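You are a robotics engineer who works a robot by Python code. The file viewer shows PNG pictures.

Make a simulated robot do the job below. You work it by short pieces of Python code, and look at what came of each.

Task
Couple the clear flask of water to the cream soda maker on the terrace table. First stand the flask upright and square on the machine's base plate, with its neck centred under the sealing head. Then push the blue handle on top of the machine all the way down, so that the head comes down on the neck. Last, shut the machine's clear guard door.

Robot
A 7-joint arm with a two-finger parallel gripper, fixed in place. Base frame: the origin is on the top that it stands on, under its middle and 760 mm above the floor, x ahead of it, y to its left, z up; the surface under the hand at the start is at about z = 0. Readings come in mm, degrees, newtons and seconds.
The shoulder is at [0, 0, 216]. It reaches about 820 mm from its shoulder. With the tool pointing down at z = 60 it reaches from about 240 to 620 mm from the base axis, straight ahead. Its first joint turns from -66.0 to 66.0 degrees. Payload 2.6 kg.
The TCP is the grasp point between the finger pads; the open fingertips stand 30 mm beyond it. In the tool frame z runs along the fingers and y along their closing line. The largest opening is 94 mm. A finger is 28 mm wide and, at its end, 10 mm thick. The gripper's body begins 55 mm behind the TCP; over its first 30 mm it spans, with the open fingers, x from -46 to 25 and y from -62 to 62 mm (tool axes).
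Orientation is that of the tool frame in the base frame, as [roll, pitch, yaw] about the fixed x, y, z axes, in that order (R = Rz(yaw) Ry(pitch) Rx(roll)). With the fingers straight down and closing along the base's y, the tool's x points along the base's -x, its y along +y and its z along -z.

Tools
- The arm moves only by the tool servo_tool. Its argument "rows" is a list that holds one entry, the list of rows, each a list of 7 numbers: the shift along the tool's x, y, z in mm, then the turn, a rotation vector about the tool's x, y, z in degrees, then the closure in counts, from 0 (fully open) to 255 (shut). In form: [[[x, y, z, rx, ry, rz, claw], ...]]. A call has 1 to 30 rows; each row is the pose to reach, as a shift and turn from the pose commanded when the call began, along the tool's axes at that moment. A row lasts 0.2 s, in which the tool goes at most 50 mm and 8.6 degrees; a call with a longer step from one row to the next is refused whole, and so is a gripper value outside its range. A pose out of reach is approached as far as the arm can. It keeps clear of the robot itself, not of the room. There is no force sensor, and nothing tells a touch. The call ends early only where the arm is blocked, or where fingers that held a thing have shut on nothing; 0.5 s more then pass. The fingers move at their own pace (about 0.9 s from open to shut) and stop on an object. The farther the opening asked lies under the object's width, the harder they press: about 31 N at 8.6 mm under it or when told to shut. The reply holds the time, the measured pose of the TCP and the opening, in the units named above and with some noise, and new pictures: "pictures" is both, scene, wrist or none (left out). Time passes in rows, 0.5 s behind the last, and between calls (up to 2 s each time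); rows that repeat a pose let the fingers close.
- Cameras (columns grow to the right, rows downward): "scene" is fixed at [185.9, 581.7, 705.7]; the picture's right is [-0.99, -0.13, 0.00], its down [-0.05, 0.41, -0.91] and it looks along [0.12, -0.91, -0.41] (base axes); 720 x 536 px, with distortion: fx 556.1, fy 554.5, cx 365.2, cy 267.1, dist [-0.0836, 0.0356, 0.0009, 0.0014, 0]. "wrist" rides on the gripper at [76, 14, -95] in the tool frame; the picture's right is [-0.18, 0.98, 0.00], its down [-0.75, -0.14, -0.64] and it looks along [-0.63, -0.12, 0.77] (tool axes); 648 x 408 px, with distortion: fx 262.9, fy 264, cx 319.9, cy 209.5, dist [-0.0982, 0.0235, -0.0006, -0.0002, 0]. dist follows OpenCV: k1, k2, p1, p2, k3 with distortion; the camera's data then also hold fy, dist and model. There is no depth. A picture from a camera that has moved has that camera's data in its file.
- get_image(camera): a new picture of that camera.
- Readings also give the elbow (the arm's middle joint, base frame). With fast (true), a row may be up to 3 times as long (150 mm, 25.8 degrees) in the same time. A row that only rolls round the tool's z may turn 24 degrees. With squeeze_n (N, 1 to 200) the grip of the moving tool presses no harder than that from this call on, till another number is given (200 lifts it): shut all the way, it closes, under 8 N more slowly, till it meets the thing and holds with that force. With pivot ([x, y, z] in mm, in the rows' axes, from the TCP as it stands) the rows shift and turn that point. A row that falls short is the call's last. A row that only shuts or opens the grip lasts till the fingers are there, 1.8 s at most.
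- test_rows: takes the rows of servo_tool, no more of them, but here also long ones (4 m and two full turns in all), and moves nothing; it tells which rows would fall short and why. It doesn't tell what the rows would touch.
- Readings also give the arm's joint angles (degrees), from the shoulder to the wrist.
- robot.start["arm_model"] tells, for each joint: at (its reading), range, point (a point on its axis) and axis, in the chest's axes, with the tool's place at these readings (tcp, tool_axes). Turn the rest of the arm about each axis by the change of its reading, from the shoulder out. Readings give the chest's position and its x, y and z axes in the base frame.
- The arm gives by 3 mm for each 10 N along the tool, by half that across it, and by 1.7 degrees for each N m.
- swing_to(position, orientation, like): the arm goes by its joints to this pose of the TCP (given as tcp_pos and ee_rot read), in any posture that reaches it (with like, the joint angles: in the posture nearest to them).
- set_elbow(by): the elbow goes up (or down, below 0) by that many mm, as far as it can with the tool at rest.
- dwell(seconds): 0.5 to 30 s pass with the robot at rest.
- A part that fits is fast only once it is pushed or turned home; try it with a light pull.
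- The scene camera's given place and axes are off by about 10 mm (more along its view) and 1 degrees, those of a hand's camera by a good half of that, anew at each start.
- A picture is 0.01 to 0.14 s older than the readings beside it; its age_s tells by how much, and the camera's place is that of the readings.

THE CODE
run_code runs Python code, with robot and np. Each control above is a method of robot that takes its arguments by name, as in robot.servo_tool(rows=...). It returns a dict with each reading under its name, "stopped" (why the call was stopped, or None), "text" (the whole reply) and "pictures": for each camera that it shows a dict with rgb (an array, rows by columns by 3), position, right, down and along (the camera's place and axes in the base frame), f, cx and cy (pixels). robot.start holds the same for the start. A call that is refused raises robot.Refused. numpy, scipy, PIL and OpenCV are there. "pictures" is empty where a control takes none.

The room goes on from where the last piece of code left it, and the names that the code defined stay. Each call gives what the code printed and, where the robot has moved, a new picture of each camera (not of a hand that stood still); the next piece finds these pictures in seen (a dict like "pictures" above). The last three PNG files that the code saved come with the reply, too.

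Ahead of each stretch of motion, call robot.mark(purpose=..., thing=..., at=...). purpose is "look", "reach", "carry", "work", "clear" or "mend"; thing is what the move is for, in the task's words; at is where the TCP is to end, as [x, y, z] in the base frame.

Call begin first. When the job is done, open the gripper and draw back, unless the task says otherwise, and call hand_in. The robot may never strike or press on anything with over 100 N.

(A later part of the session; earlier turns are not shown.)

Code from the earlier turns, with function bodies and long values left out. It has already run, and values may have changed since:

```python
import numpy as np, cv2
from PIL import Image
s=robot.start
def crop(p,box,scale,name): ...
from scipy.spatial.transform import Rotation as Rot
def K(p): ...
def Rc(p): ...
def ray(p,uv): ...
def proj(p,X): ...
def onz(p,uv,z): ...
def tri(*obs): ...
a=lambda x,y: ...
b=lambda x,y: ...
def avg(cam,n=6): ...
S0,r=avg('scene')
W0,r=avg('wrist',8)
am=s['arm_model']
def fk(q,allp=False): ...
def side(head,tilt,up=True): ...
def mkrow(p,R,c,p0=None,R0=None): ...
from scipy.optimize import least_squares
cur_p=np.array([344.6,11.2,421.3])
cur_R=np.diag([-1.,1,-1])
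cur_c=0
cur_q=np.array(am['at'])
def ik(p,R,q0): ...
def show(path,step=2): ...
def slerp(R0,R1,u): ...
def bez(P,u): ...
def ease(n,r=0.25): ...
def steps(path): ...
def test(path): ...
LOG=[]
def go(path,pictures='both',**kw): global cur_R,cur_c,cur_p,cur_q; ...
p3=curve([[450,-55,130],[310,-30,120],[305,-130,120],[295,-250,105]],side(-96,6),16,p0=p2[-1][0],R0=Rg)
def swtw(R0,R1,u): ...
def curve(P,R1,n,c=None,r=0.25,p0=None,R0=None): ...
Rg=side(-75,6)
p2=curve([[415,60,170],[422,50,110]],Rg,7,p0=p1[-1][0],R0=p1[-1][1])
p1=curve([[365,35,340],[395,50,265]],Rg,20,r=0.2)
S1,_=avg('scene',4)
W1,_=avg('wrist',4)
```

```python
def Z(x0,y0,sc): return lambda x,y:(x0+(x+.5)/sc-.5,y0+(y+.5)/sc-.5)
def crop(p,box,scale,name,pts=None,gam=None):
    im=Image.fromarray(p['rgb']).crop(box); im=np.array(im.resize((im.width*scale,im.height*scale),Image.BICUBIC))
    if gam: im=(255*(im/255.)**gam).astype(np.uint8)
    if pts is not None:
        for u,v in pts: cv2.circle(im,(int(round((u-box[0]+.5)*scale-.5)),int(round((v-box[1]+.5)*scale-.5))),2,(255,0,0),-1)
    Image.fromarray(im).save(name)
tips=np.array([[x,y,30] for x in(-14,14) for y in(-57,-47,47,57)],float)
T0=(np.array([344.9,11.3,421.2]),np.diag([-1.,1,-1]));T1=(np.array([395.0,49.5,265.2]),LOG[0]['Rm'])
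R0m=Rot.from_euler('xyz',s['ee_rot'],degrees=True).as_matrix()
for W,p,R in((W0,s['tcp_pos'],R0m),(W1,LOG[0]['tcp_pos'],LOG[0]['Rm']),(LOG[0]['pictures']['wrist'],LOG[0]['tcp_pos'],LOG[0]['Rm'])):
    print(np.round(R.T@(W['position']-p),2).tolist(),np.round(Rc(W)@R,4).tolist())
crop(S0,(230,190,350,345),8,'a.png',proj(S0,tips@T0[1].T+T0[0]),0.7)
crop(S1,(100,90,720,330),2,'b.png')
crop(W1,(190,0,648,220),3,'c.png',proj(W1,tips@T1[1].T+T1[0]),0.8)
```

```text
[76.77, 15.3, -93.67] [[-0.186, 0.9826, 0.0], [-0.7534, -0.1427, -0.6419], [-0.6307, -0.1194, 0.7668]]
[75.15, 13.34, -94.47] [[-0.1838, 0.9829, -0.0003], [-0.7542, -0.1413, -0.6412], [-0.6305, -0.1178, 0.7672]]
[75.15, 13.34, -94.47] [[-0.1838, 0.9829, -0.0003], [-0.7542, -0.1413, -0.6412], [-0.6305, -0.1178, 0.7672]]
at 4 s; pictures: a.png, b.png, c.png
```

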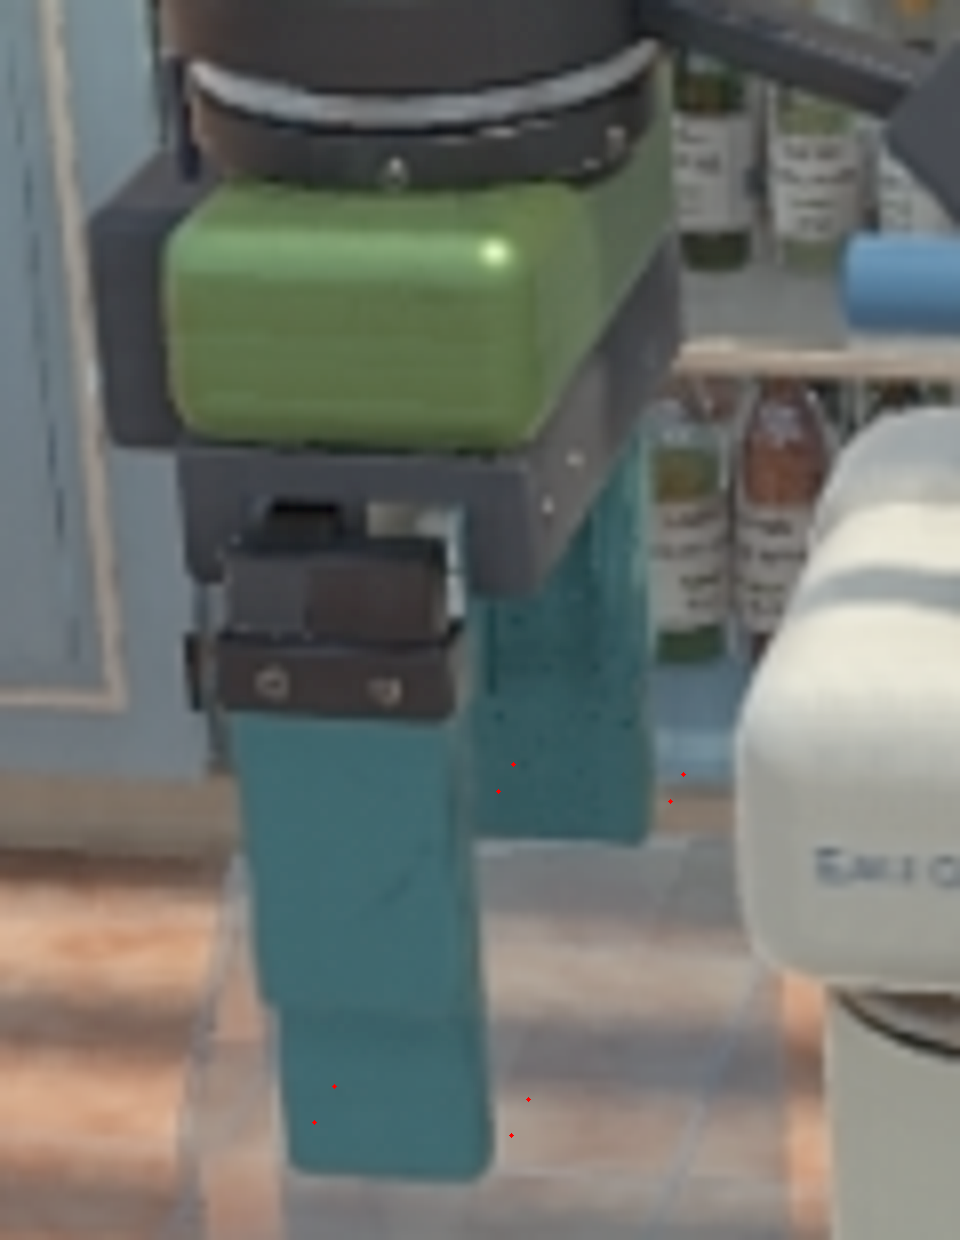

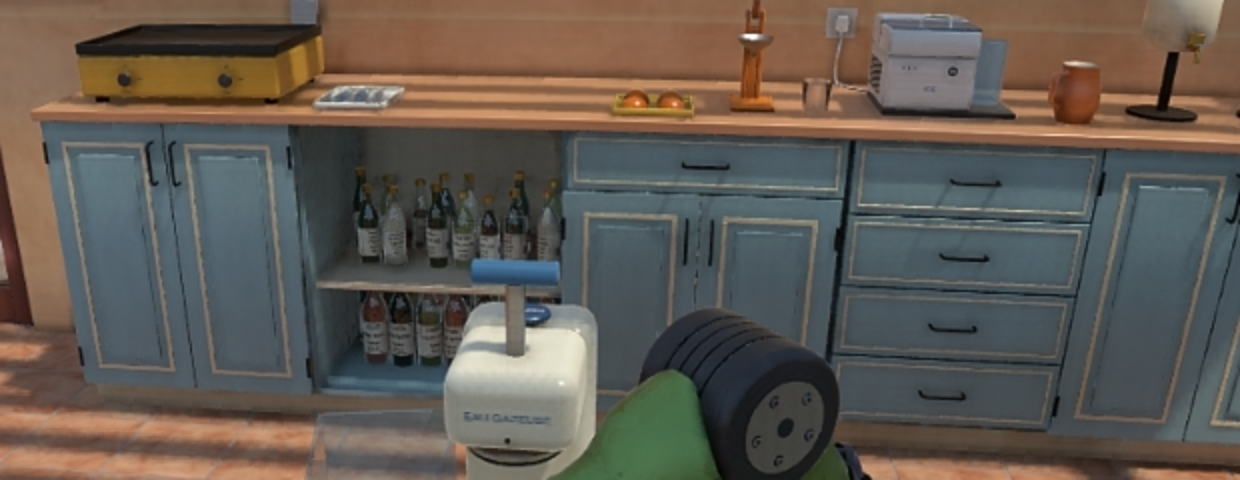

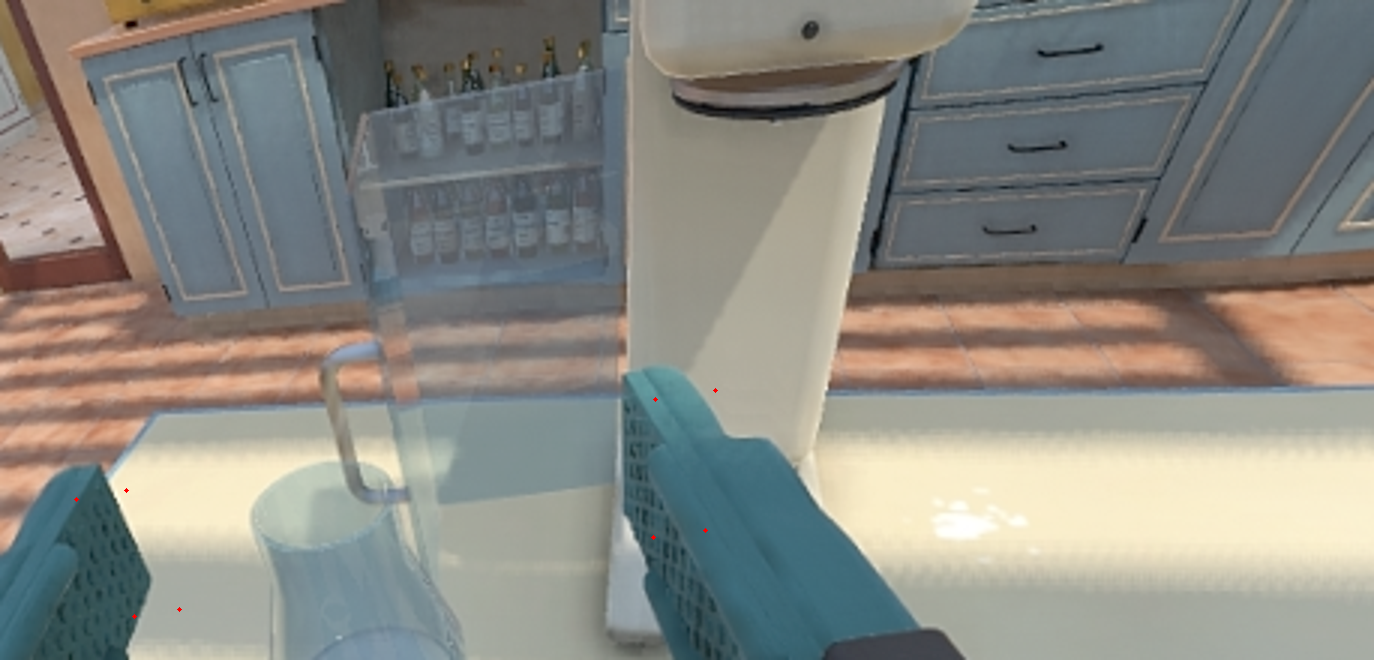

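```python
Rw=Rot.from_matrix(np.array([[-0.1845,0.9828,0],[-0.7539,-0.1417,-0.6415],[-0.6306,-0.1184,0.767]])).as_matrix();pw=np.array([76,14.2,-94.7])
def toolpose(r):
    Rm=Rot.from_euler('xyz',r['ee_rot'],degrees=True).as_matrix();pf,Rf=fk(r['joint angles'])
    return (np.array(r['tcp_pos'])+pf)/2,slerp(Rm,Rf,.5)
TP={0:(np.array([344.7,11.2,421.3]),np.diag([-1.,1,-1])),1:toolpose(LOG[0])}
w1=Z(200,0,4);s1=Z(100,250,4);c1=Z(190,0,3);sb=Z(100,90,2);s8=Z(230,190,8);wc=Z(100,100,3);s9=Z(300,205,9);s6=Z(205,280,6)
WP={'dot':{'S':s9(483,949),0:b(332,405),1:w1(1040,40)},
'dct':{'S':s1(636,189),0:b(560,922),1:w1(447,152)},
'dcb':{'S':s1(685,617),0:b(785,605),1:w1(548,673)},
'tabc':{'S':s1(247,423),1:w1(166,549)},
'mouth':{'S':s6(207,731),0:b(1140,662),1:w1(390,677)},
'pl+':{'S':s6(688,1002),0:b(872,340),1:w1(771,838)},
'pl-':{'S':a(802,1012),0:b(752,18)},
'dr2':{'S':sb(964,260),1:c1(1070,53)},'dr3':{'S':sb(953,330),1:c1(1037,149)},'dr4':{'S':sb(942,397),1:c1(1010,232)},
'hg1':{'S':sb(1055,406),1:c1(1139,230)},'hg2':{'S':sb(289,157),1:c1(317,48)},'hg3':{'S':sb(45,152),1:c1(91,93)},'hg4':{'S':sb(80,356),1:c1(165,293)},
'fr1':{'S':sb(289,375),1:c1(347,284)},'fr2':{'S':sb(65,145),1:c1(105,78)},'fr3':{'S':sb(1079,418),1:c1(1162,240)},
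'spl':{'S':a(985,888),1:w1(1243,703)},
'matc':{'S':s1(8,995),0:b(1196,80)},
'hbot':{'S':s6(250,716),1:w1(445,657)},'htop':{'S':s6(224,505),1:w1(402,485)},
}
FP={'r+':([14,47,30],0.5,{'W':c1(624,374),1:s1(752,553)}),'r-':([-14,47,30],0.5,{'W':c1(623,514)}),
'l+':([14,-47,30],0.5,{'W':c1(99,464),1:s1(452,577),0:s8(652,845)}),'l-':([-14,-47,30],0.5,{'W':c1(151,580)}),
'ro+':([14,56,30],0.7,{0:s8(490,1184)}),'ro-':([-14,56,30],0.7,{0:s8(292,1172)}),
'sc1':([25,-42,-65],20,{'W':wc(116,569),1:s1(438,714)}),'sc2':([25,-23,-65],20,{'W':wc(298,553),1:s1(504,709)}),
'sc3':([25,23,-65],20,{'W':wc(836,495),1:s1(657,697),0:s8(576,459)}),'sc4':([25,42,-65],20,{'W':wc(1078,463),1:s1(721,692),0:s8(548,505)})}
ZP={'tabc':(0,1.5),'spl':(0,1.5),'matc':(1,2)}
def setcam(p,pos,R):
    q=dict(p);q['position']=pos;q['right'],q['down'],q['along']=R;return q
rv=lambda v:Rot.from_rotvec(np.radians(v)).as_matrix()
def scam(x,p=None): return setcam(S0 if p is None else p,S0['position']+x[:3]@Rc(S0),rv(x[3:6])@Rc(S0))
def wcam(x,T,p=None): return setcam(W0 if p is None else p,T[0]+T[1]@(pw+x[6:9]),rv(x[9:12])@Rw@T[1].T)
I0=(np.zeros(3),np.eye(3))
def bundle(verbose=True):
    global CAL,TPc,PT
    vk=list(TP);wk=list(WP);fkk=list(FP)
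    z=np.zeros(12)
    x0=np.r_[z,np.zeros(6*len(vk)),np.concatenate([tri(*[(scam(z) if c=='S' else wcam(z,TP[c]),uv) for c,uv in WP[k].items()])[0] for k in wk]),np.concatenate([FP[k][0] for k in fkk])]
    def un(x):
        d=x[12:12+6*len(vk)].reshape(-1,6);T={k:(TP[k][0]+e[:3],rv(e[3:])@TP[k][1]) for k,e in zip(vk,d)}
        P=x[12+6*len(vk):].reshape(-1,3);return d,T,dict(zip(wk+fkk,P))
    def f(x,pr=False):
        d,T,P=un(x);C={k:wcam(x,T[k]) for k in vk};C['S']=scam(x);CW=wcam(x,I0)
        o=[x[:12]/[8,8,14,.8,.8,.8,5,5,5,.5,.5,.5],(d/[.5,.5,.5,.08,.08,.08]).ravel()]
        for k in wk:
            e=np.concatenate([proj(C[c],P[k])[0]-uv for c,uv in WP[k].items()]);o.append(e/.5)
            if k in ZP:o.append([(P[k][2]-ZP[k][0])/ZP[k][1]])
            if pr:print(k,P[k],e)
        for k in fkk:
            e=np.concatenate([(proj(CW,P[k]) if c=='W' else proj(C['S'],T[c][0]+T[c][1]@P[k]))[0]-uv for c,uv in FP[k][2].items()]);o.append(e/.5)
            o.append((P[k]-FP[k][0])/FP[k][1])
            if pr:print(k,P[k],e)
        m=np.array([1,-1,1]);o+=[(P['sc1']*m-P['sc4'])/.2,(P['sc2']*m-P['sc3'])/.2,(P['sc1']-P['sc2'])[[0,2]]/.1]
        return np.concatenate(o)
    so=least_squares(f,x0,loss='soft_l1',f_scale=2,x_scale='jac');f(so.x,verbose)
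    CAL=so.x[:12];d,TPc,PT=un(so.x);cov=np.linalg.inv(so.jac.T@so.jac);sd=np.sqrt(np.diag(cov))
    print('cal',np.round(CAL,2).tolist(),'\nsd',np.round(sd[:12],2).tolist(),'cost',so.cost,'sd dot',sd[12+6*len(vk):][:3])
bundle()
```

```text
dot [ 301.4 -195.9  284.7] [ 0.1  0.2 -0.   0.5  0.4  0.1]
dct [ 480.6 -271.4  258.8] [ 0.7  0.   0.1  0.3 -0.2  0.1]
dcb [ 476.  -268.4   27.5] [ 0.1  0.  -0.  -0.2 -0.2 -0.1]
tabc [ 791.3 -442.1    0.1] [-0.1 -0.1  0.1  0.1]
mouth [448.7 -50.6 200.8] [-0.   0.7 -0.1 -0.5 -0.3 -0.6]
pl+ [ 363.3 -173.8   17.7] [-0.7  0.1 -0.2 -0.2  0.3 -0. ]
pl- [ 237.7 -172.1   19.7] [-0.8  0.1 -0.2 -0.4]
dr2 [ -540.6 -2074.2  -168.4] [-0.1 -0.1  0.1  0.2]
dr3 [ -544.4 -2084.6  -357.9] [-0. -0.  0.  0.]
dr4 [ -542.8 -2077.6  -542.4] [ 0.   0.1 -0.  -0.1]
hg1 [ -835.6 -2095.7  -559.5] [-0. -0.  0.  0.]
hg2 [ 1151.8 -2129.     20.3] [ 0.1 -0.  -0.1  0. ]
hg3 [ 1833.4 -2125.     21.2] [-0.1  0.1  0.2 -0.1]
hg4 [ 1806.2 -2078.9  -554.8] [-0.1  0.1  0.2 -0.2]
fr1 [ 1218.5 -2154.4  -615. ] [-0.1  0.   0.2 -0. ]
fr2 [ 1731.8 -2057.8    57.9] [-0.1  0.   0.1 -0.1]
fr3 [ -911.4 -2120.1  -600.2] [-0.1 -0.3  0.2  0.5]
spl [ 156.3 -286.1    1.8] [ 0.7  0.4 -0.7 -0.1]
matc [717.1 -49.1 -30.9] [  0.9  -0.2  20.6 186.4]
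hbot [ 485.3 -170.4  112.8] [ 0.1 -0.2 -0.1  0.2]
htop [ 485.7 -171.3  184.2] [ 0.3 -0.1 -0.3  0.1]
r+ [13.7 47.3 29.9] [-0.1 -0.3 -0.2  0.5]
r- [-14.3  47.2  29.8] [-0.1 -0.2]
l+ [ 13.8 -46.9  30.1] [-0.1 -0.3 -0.  -0.2 -0.6 -0.6]
l- [-13.4 -47.1  30.3] [0.1 0.4]
ro+ [14.2 56.2 30.4] [-0.1 -0.3]
ro- [-13.6  56.2  30.6] [-0.2 -0.3]
sc1 [ 23.7 -39.1 -61.9] [ 0.1  0.2 -0.3 -0. ]
sc2 [ 23.7 -21.5 -61.9] [ 0.2  0.1 -0.7 -0. ]
sc3 [ 23.6  21.5 -61.9] [ 0.  -0.1  0.1  0.   0.7 -0.1]
sc4 [ 23.6  39.1 -62. ] [-0.1 -0.   0.1  0.   0.4  0.4]
cal [1.58, -2.18, 9.72, -0.24, -0.07, -0.11, -4.5, 2.51, -3.26, 0.19, -0.58, 0.03] 
sd [1.44, 1.57, 3.22, 0.14, 0.11, 0.15, 0.52, 0.21, 0.78, 0.13, 0.1, 0.14] cost 874.6693974288278 sd dot [0.8 1.5 1.1]
at 4 s; pictures: none, as the robot has not moved
```

```python
WP['matc'][0]=b(1322,824)
bundle(False);print({k:PT[k] for k in['dot','mouth','pl+','pl-','matc','dct','dcb','hbot','htop']})
Sc=scam(CAL);C0=wcam(CAL,TPc[0],W0);C1=wcam(CAL,TPc[1],W1)
def circ(c,r,n=36): t=np.linspace(0,2*np.pi,n,endpoint=False);return np.array(c)+r*np.c_[np.cos(t),np.sin(t),0*t]
def fitcirc(obs,x0):
    def f(x):
        o=[]
        for p,uvs in obs:
            c=proj(p,circ(x[:3],x[3],180)).astype(np.float32)
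            o+=[cv2.pointPolygonTest(c,(float(u),float(v)),True) for u,v in uvs]
        return np.array(o)
    so=least_squares(f,x0,diff_step=1e-3);return so.x,so.fun
ringobs=[(Sc,[s9(*u) for u in[(318,988),(370,1026),(440,1047),(520,1055),(600,1048),(670,1028),(720,999)]]),
(C0,[b(*u) for u in[(252,262),(300,292),(347,340),(385,400),(406,455),(413,495)]]),
(C1,[w1(*u) for u in[(859,130),(890,146),(940,153),(1000,152),(1060,145),(1110,133),(1152,111)]])]
print('ring',*fitcirc(ringobs,[300,-240,260,42]))
mo=[(Sc,[s6(*u) for u in[(111,740),(135,700),(220,674),(285,688),(290,750),(245,778),(190,789),(135,775)]]),
(C0,[b(*u) for u in[(1072,660),(1095,705),(1140,718),(1188,702),(1208,665)]]),
(C1,[w1(*u) for u in[(294,690),(320,645),(400,616),(460,622),(484,660),(440,716),(370,737),(315,725)]])]
x,e=fitcirc(mo,[449,-50,200,25]);print('mouth',x,e)
F=x[:2]
pts=np.vstack([circ([*F,0],33),circ([*F,120],35),circ([*F,x[2]],x[3])])
crop(S0,(205,380,305,530),7,'a.png',proj(Sc,pts));crop(W0,(245,80,335,190),9,'b.png',proj(C0,pts));crop(W1,(255,140,365,255),8,'c.png',proj(C1,pts))
```

```text
cal [3.47, -3.03, 4.76, -0.24, 0.03, -0.06, -4.44, 2.69, -3.91, 0.17, -0.47, 0.08] 
sd [1.36, 1.5, 2.95, 0.13, 0.11, 0.15, 0.52, 0.2, 0.77, 0.12, 0.09, 0.14] cost 21.621434004861158 sd dot [0.8 1.3 1. ]
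{'dot': array([ 301.2, -198.5,  283.9]), 'mouth': array([450.2, -52.5, 198.5]), 'pl+': array([ 363.9, -177.7,   12.7]), 'pl-': array([ 236.8, -175.6,   15.6]), 'matc': array([695.9, -18.8,   0.9]), 'dct': array([ 482.5, -275.3,  257.6]), 'dcb': array([ 478.6, -274.3,   21.8]), 'hbot': array([ 486.3, -170.8,  111.7]), 'htop': array([ 487. , -172.2,  183.1])}
ring [ 301.1 -249.6  256.9   41.8] [ 0.   0.2  0.3  0.3  0.4  0.4  0.4 -1.  -1.2 -0.3  0.8  0.8 -0.3 -0.2
 -0.4 -0.5 -0.3  0.1  0.4  0.9]
mouth [450.2 -52.6 199.8  23.3] [ 0.2 -0.1  0.2 -0.2  0.2  0.5  0.4  0.7 -0.1 -0.7  0.1  0.1 -0.6  0.
 -0.3  0.7  0.2 -0.  -0.4 -0.4  0.1]
at 4 s; pictures: a.png, b.png, c.png
```

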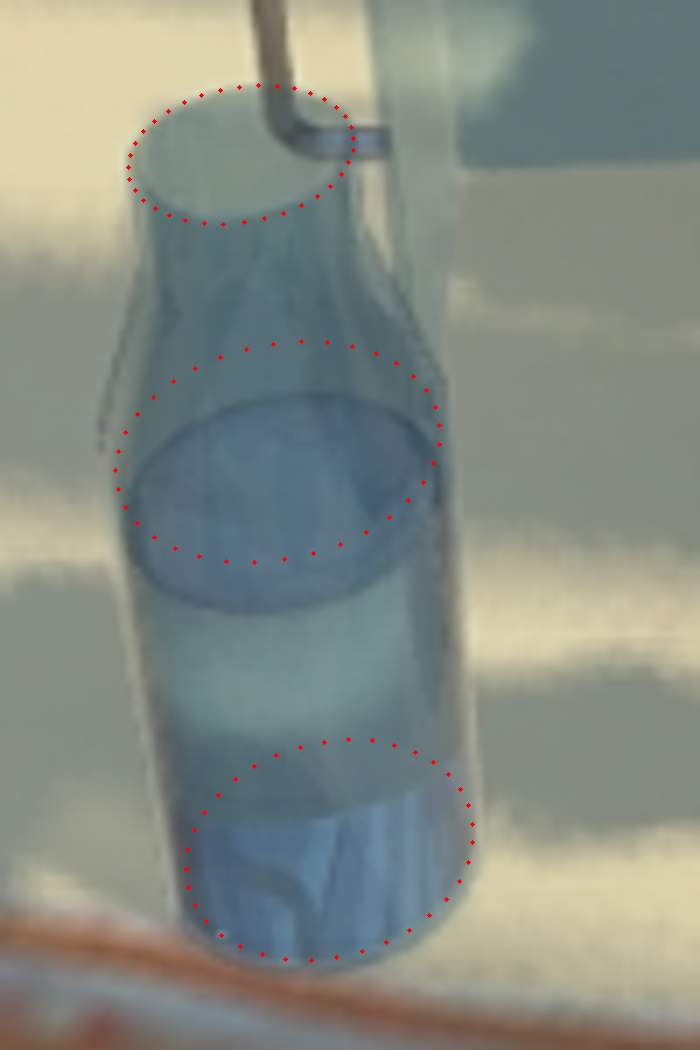

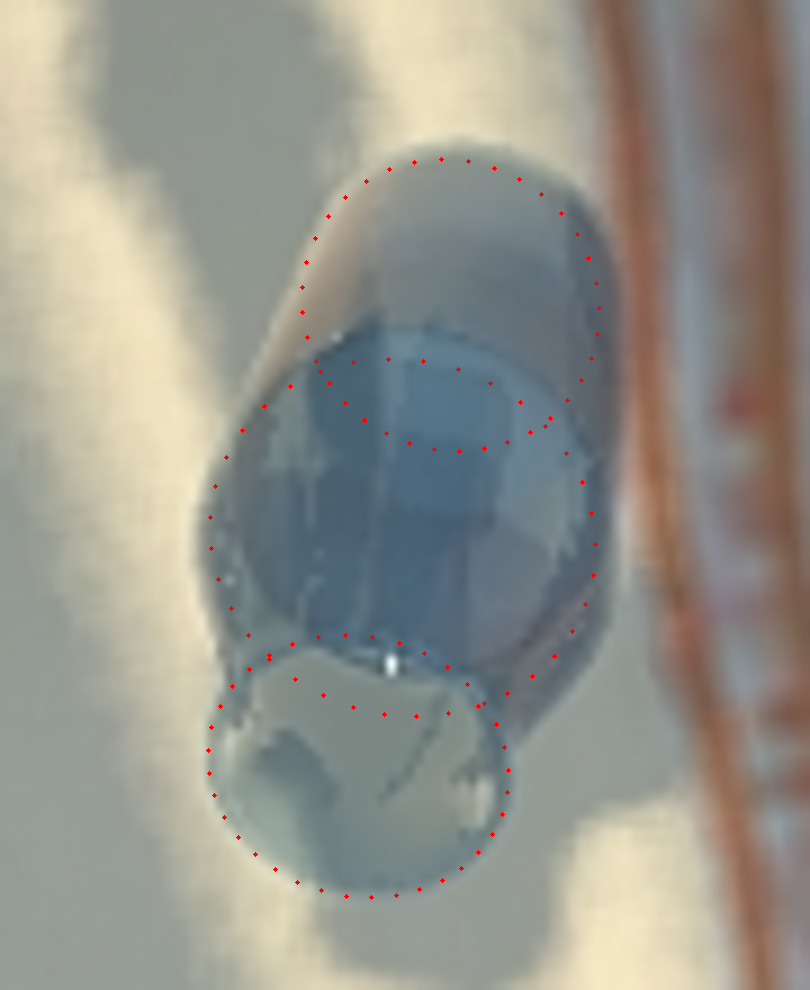

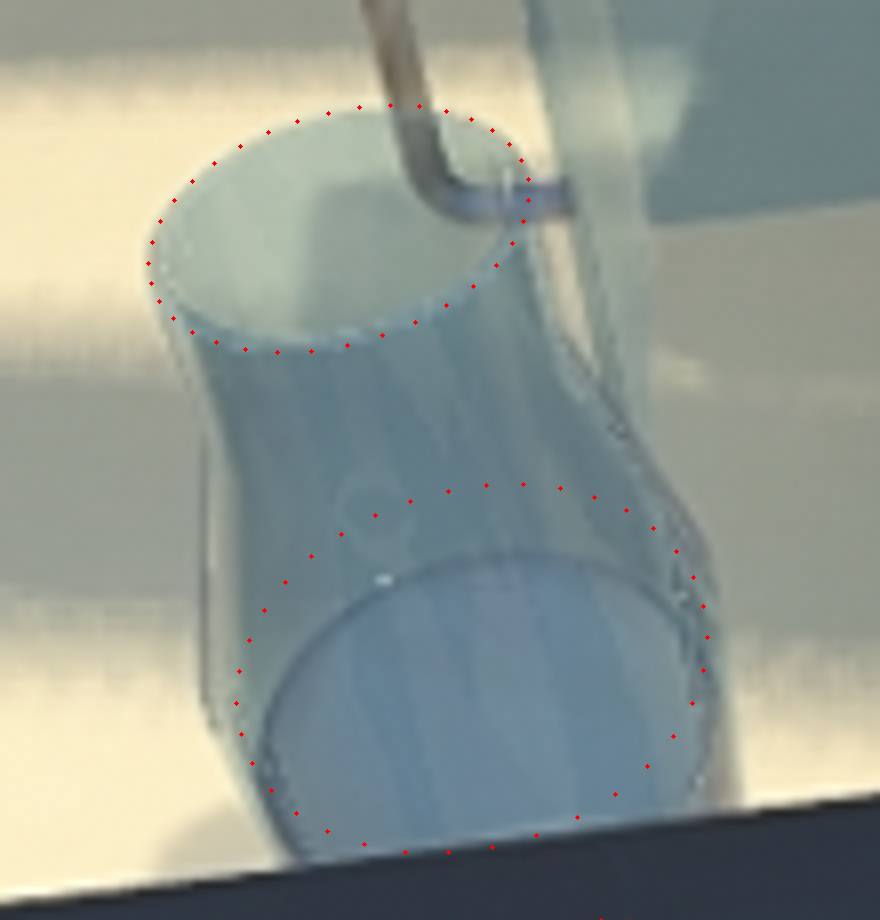

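```python
G=np.array([450.0,-52.2,90]);d=Rg[:,2]
pre=G-80*d
p2=curve([[410,60,170],G-112*d+[0,0,4],pre],Rg,10,r=0.3)
for p,_,_ in p2: print(p,np.linalg.norm((p-G)[:2]).round(1))
test(p2)
r=go(p2);TP[2]=toolpose(r)
S2,_=avg('scene',4);W2,_=avg('wrist',4)
C2=wcam(CAL,TP[2],W2)
pts=np.vstack([circ([*F,z],37.5,60) for z in(0,60,120)])
crop(W2,(190,0,550,260),4,'a.png',proj(C2,pts));crop(S2,(150,370,420,536),5,'b.png')
```

```text
[396.5  50.9 255.7] 116.2
[400.4  53.  231.4] 116.3
[405.4  54.6 200.9] 115.7
[410.2  54.5 172.9] 113.9
[414.7  52.6 148.8] 110.6
[418.9  48.7 129. ] 105.6
[422.8  42.7 113.7] 98.8
[426.2  34.8 103.6] 90.2
[428.6  27.6  99.3] 82.6
[429.4  24.7  98.4] 79.6
10 [30.9  0. ] every row is in reach
time: 6.8
tcp_pos: [428.5, 23.5, 97.4]
ee_rot: [-179.3, -83.9, -75.8]
finger_gap: 94.1
joint angles: [-23.3, 53.6, 8.3, 98.7, -118.9, 119.1, -66.1]
elbow: [241.3, 108.7, 378.4]
joints allow a turn about the tool's z of: [260.0, -110.0]
chest position: [0.5, 0.0, 216.3]
chest axes: [[1.0, 0.0, 0.0], [0.0, 1.0, 0.0], [0.0, 0.0, 1.0]]
stopped None cmd [429.4  24.7  98.4] d [-0.9 -1.2 -1. ] drot [0.12, -0.05, -0.1] fk [429.3  23.9  98. ]
at 7 s; pictures: scene, wrist, a.png, b.png
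```

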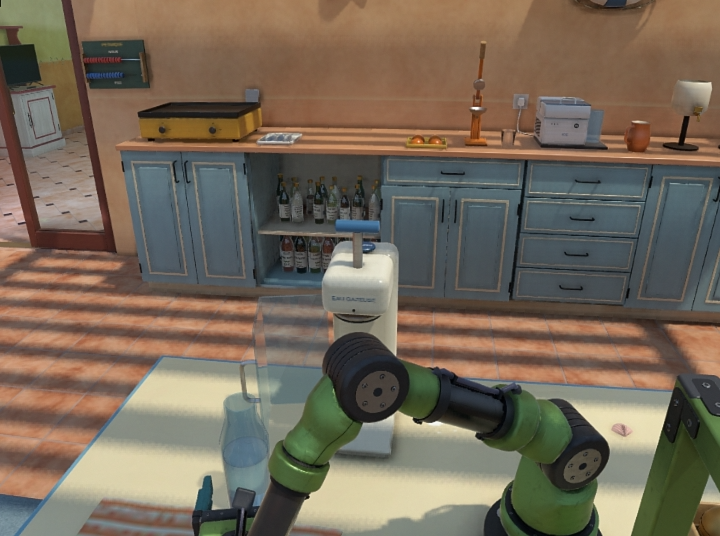

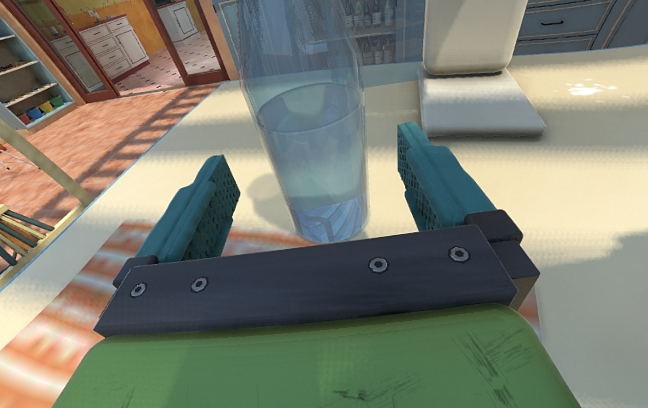

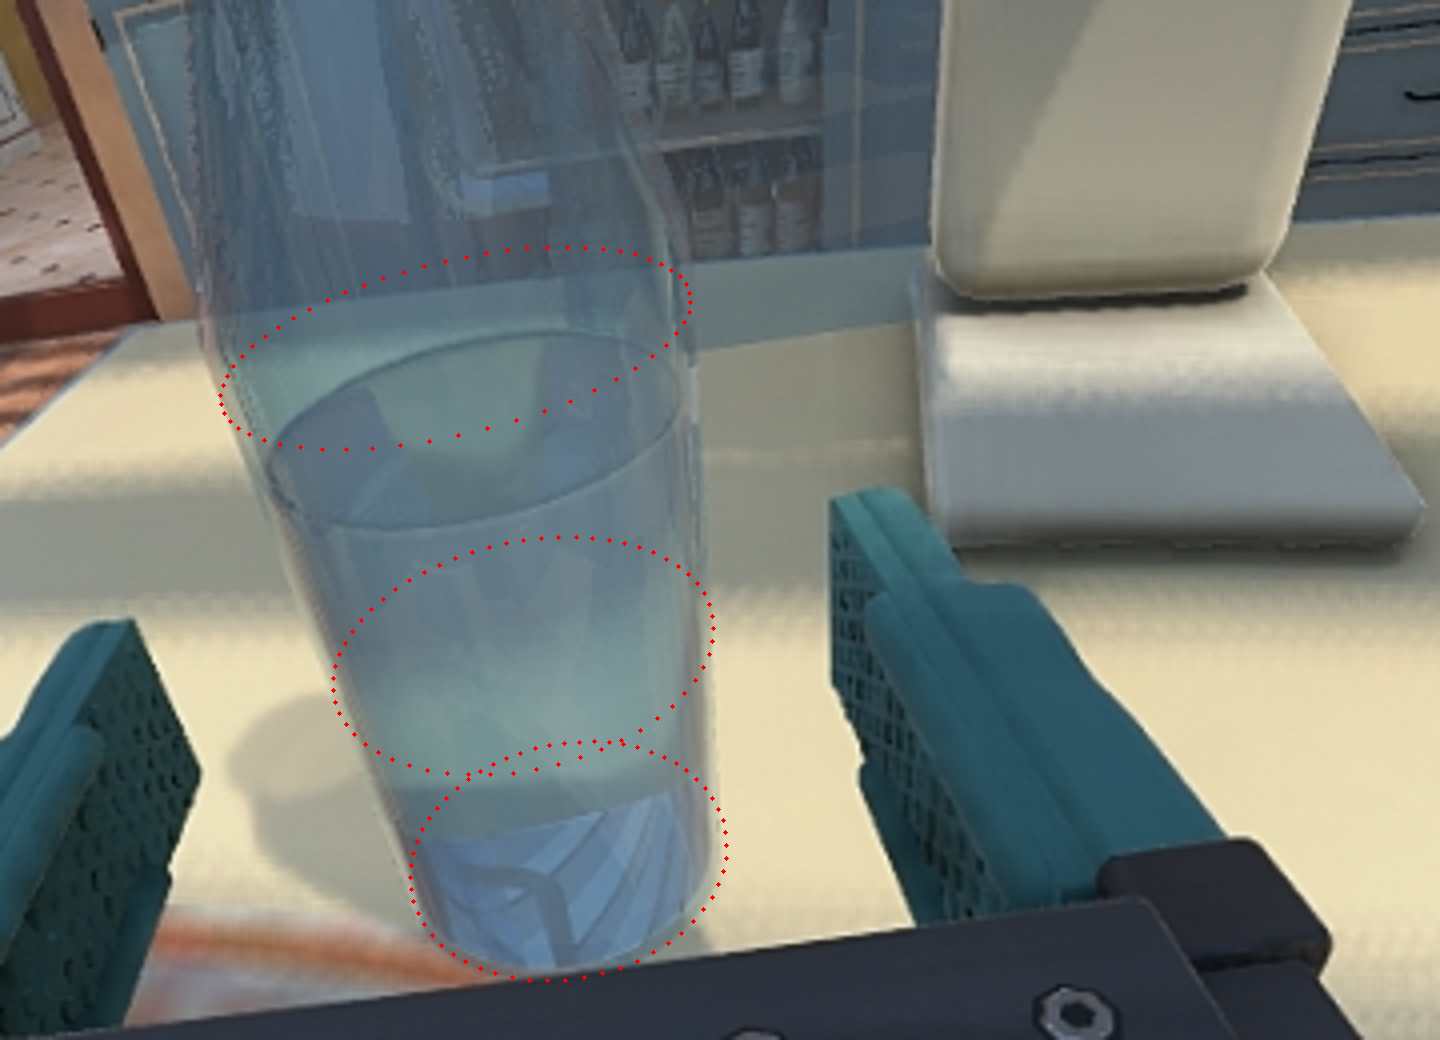

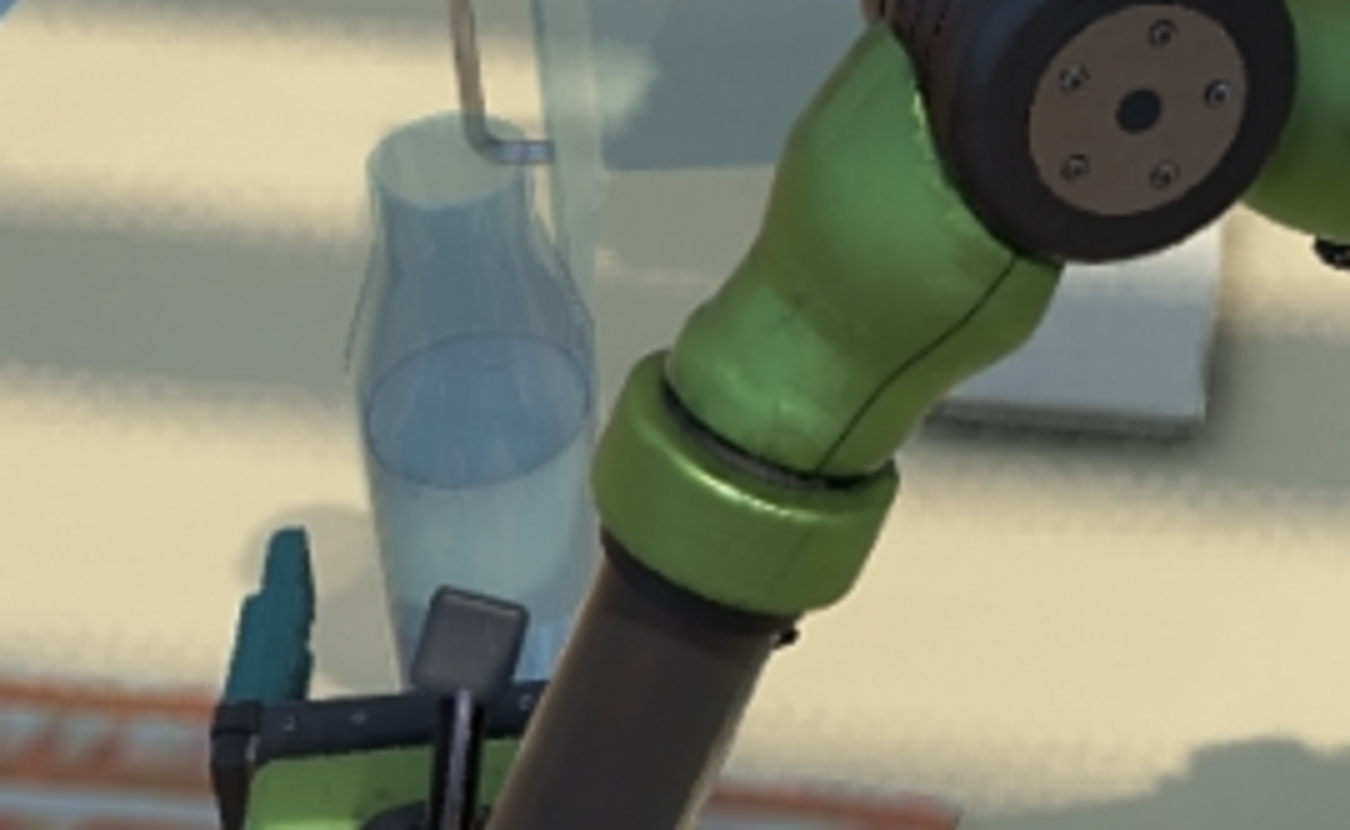

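```python
G=np.array([450.3,-51.8,90.5])
p3=curve([G],Rg,6,r=0.4)+[(G,Rg,255)]
r=go(p3);TP[3]=toolpose(r)
W3,_=avg('wrist',4)
C3=wcam(CAL,TP[3],W3)
crop(W3,(130,0,490,260),4,'a.png',proj(C3,pts));crop(W2,(408,0,648,150),6,'b.png')
```

```text
time: 9.5
tcp_pos: [451.4, -51.3, 90.2]
ee_rot: [-178.7, -84.0, -76.3]
finger_gap: 77.0
joint angles: [-13.8, 53.7, 7.0, 101.0, -123.1, 110.8, -60.9]
elbow: [256.1, 69.1, 378.1]
joints allow a turn about the tool's z of: [250.0, -110.0]
chest position: [0.5, 0.0, 216.3]
chest axes: [[1.0, 0.0, 0.0], [0.0, 1.0, 0.0], [0.0, 0.0, 1.0]]
stopped None cmd [450.3 -51.8  90.5] d [ 1.1  0.5 -0.3] drot [0.03, -0.13, -0.01] fk [451.8 -51.4  89.8]
at 10 s; pictures: scene, wrist, a.png, b.png
```

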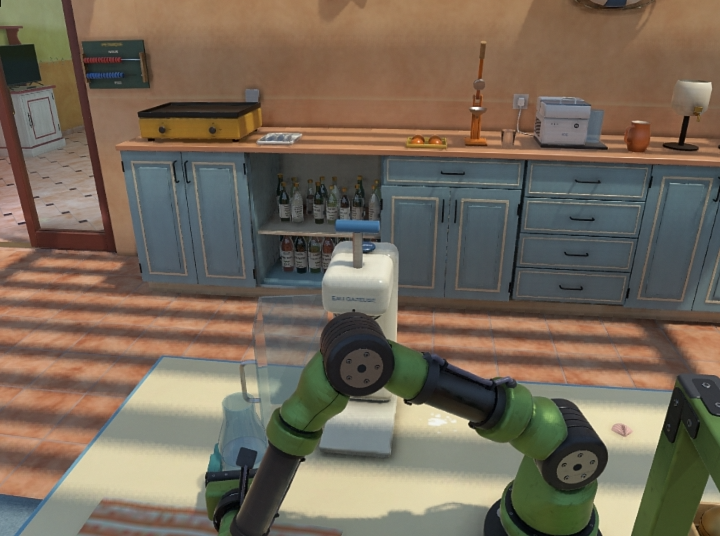

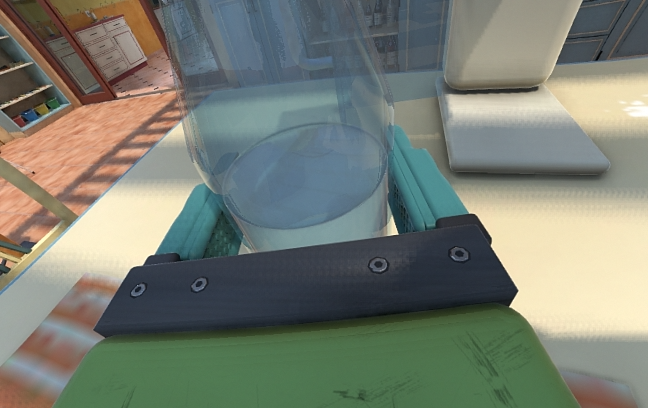

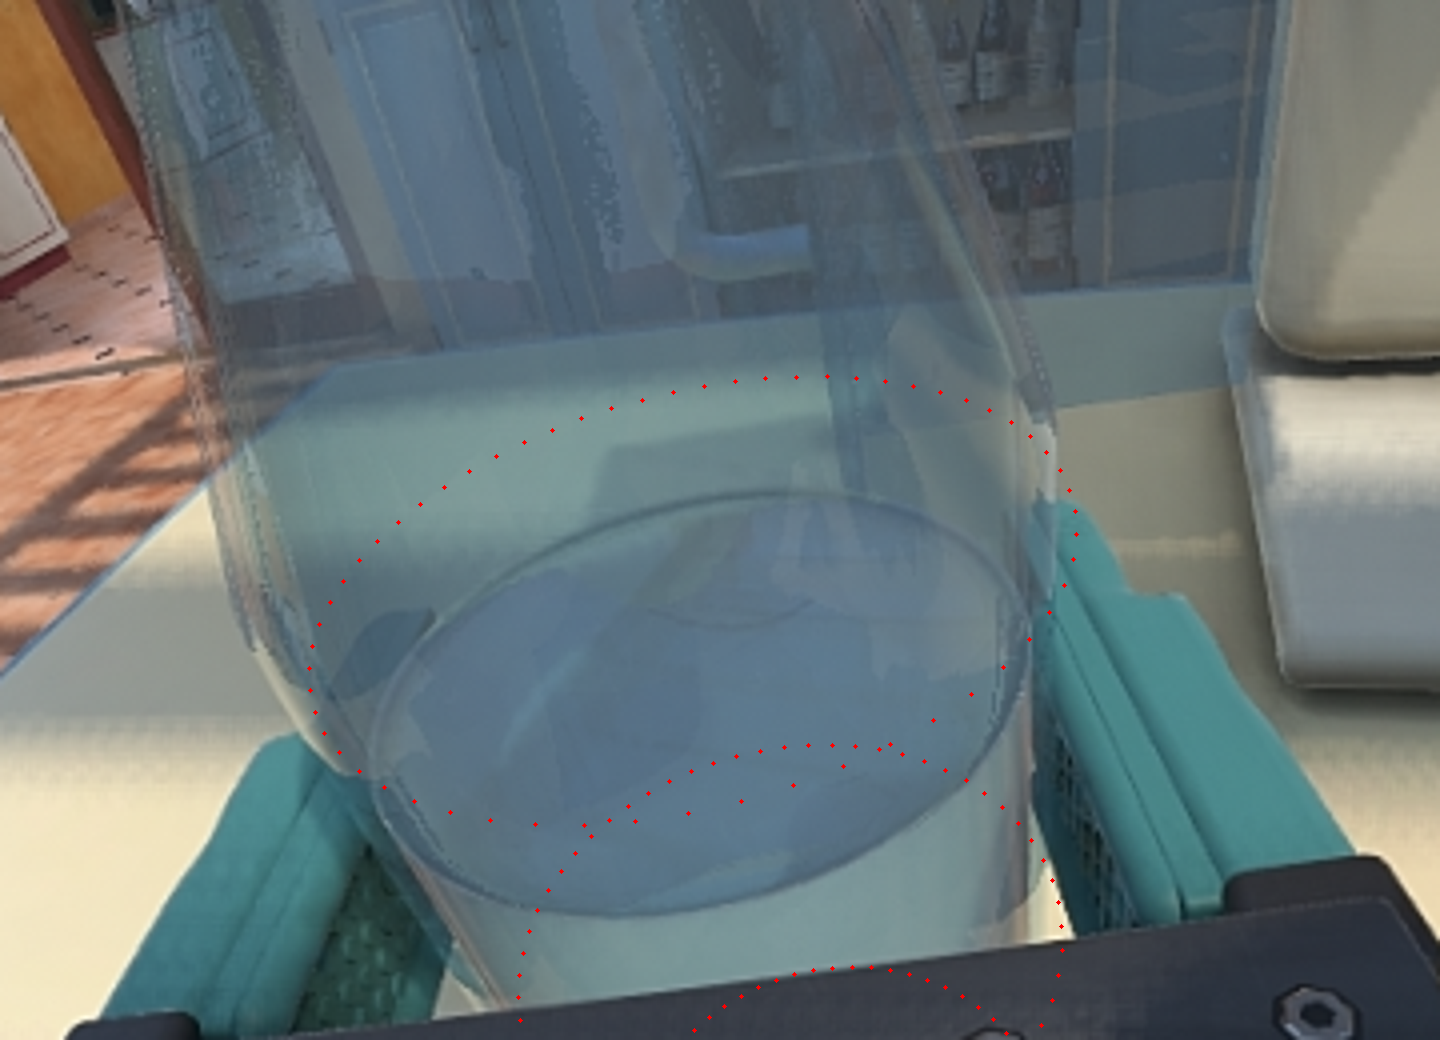

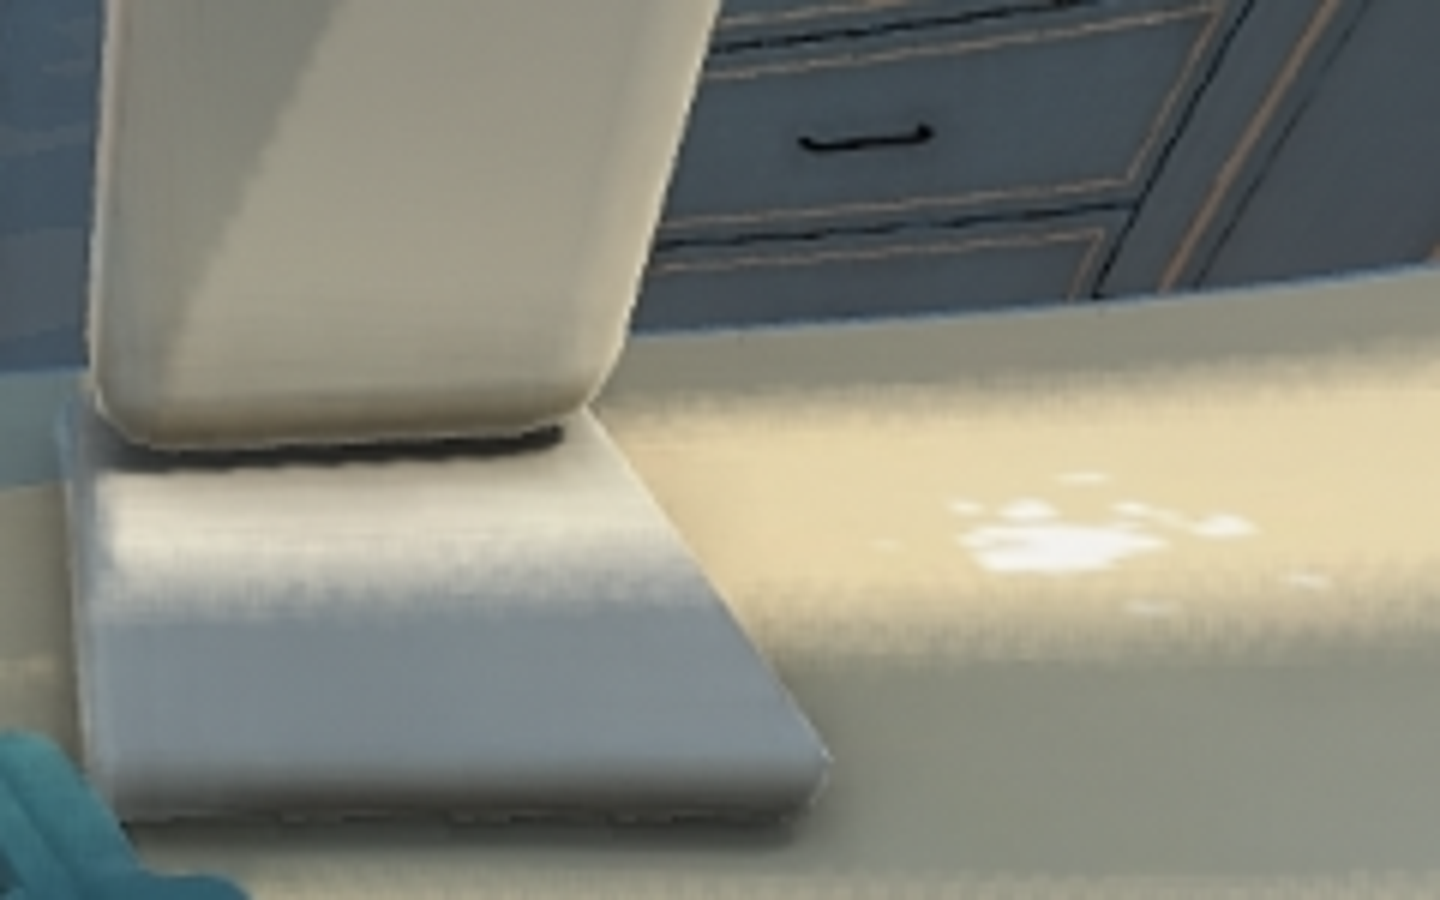

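```python
S3,_=avg('scene',4)
crop(W3,(408,0,648,190),6,'a.png');crop(S0,(310,370,470,470),9,'b.png');crop(W1,(400,0,540,200),7,'c.png')
```

```text
at 10 s; pictures: a.png, b.png, c.png
```

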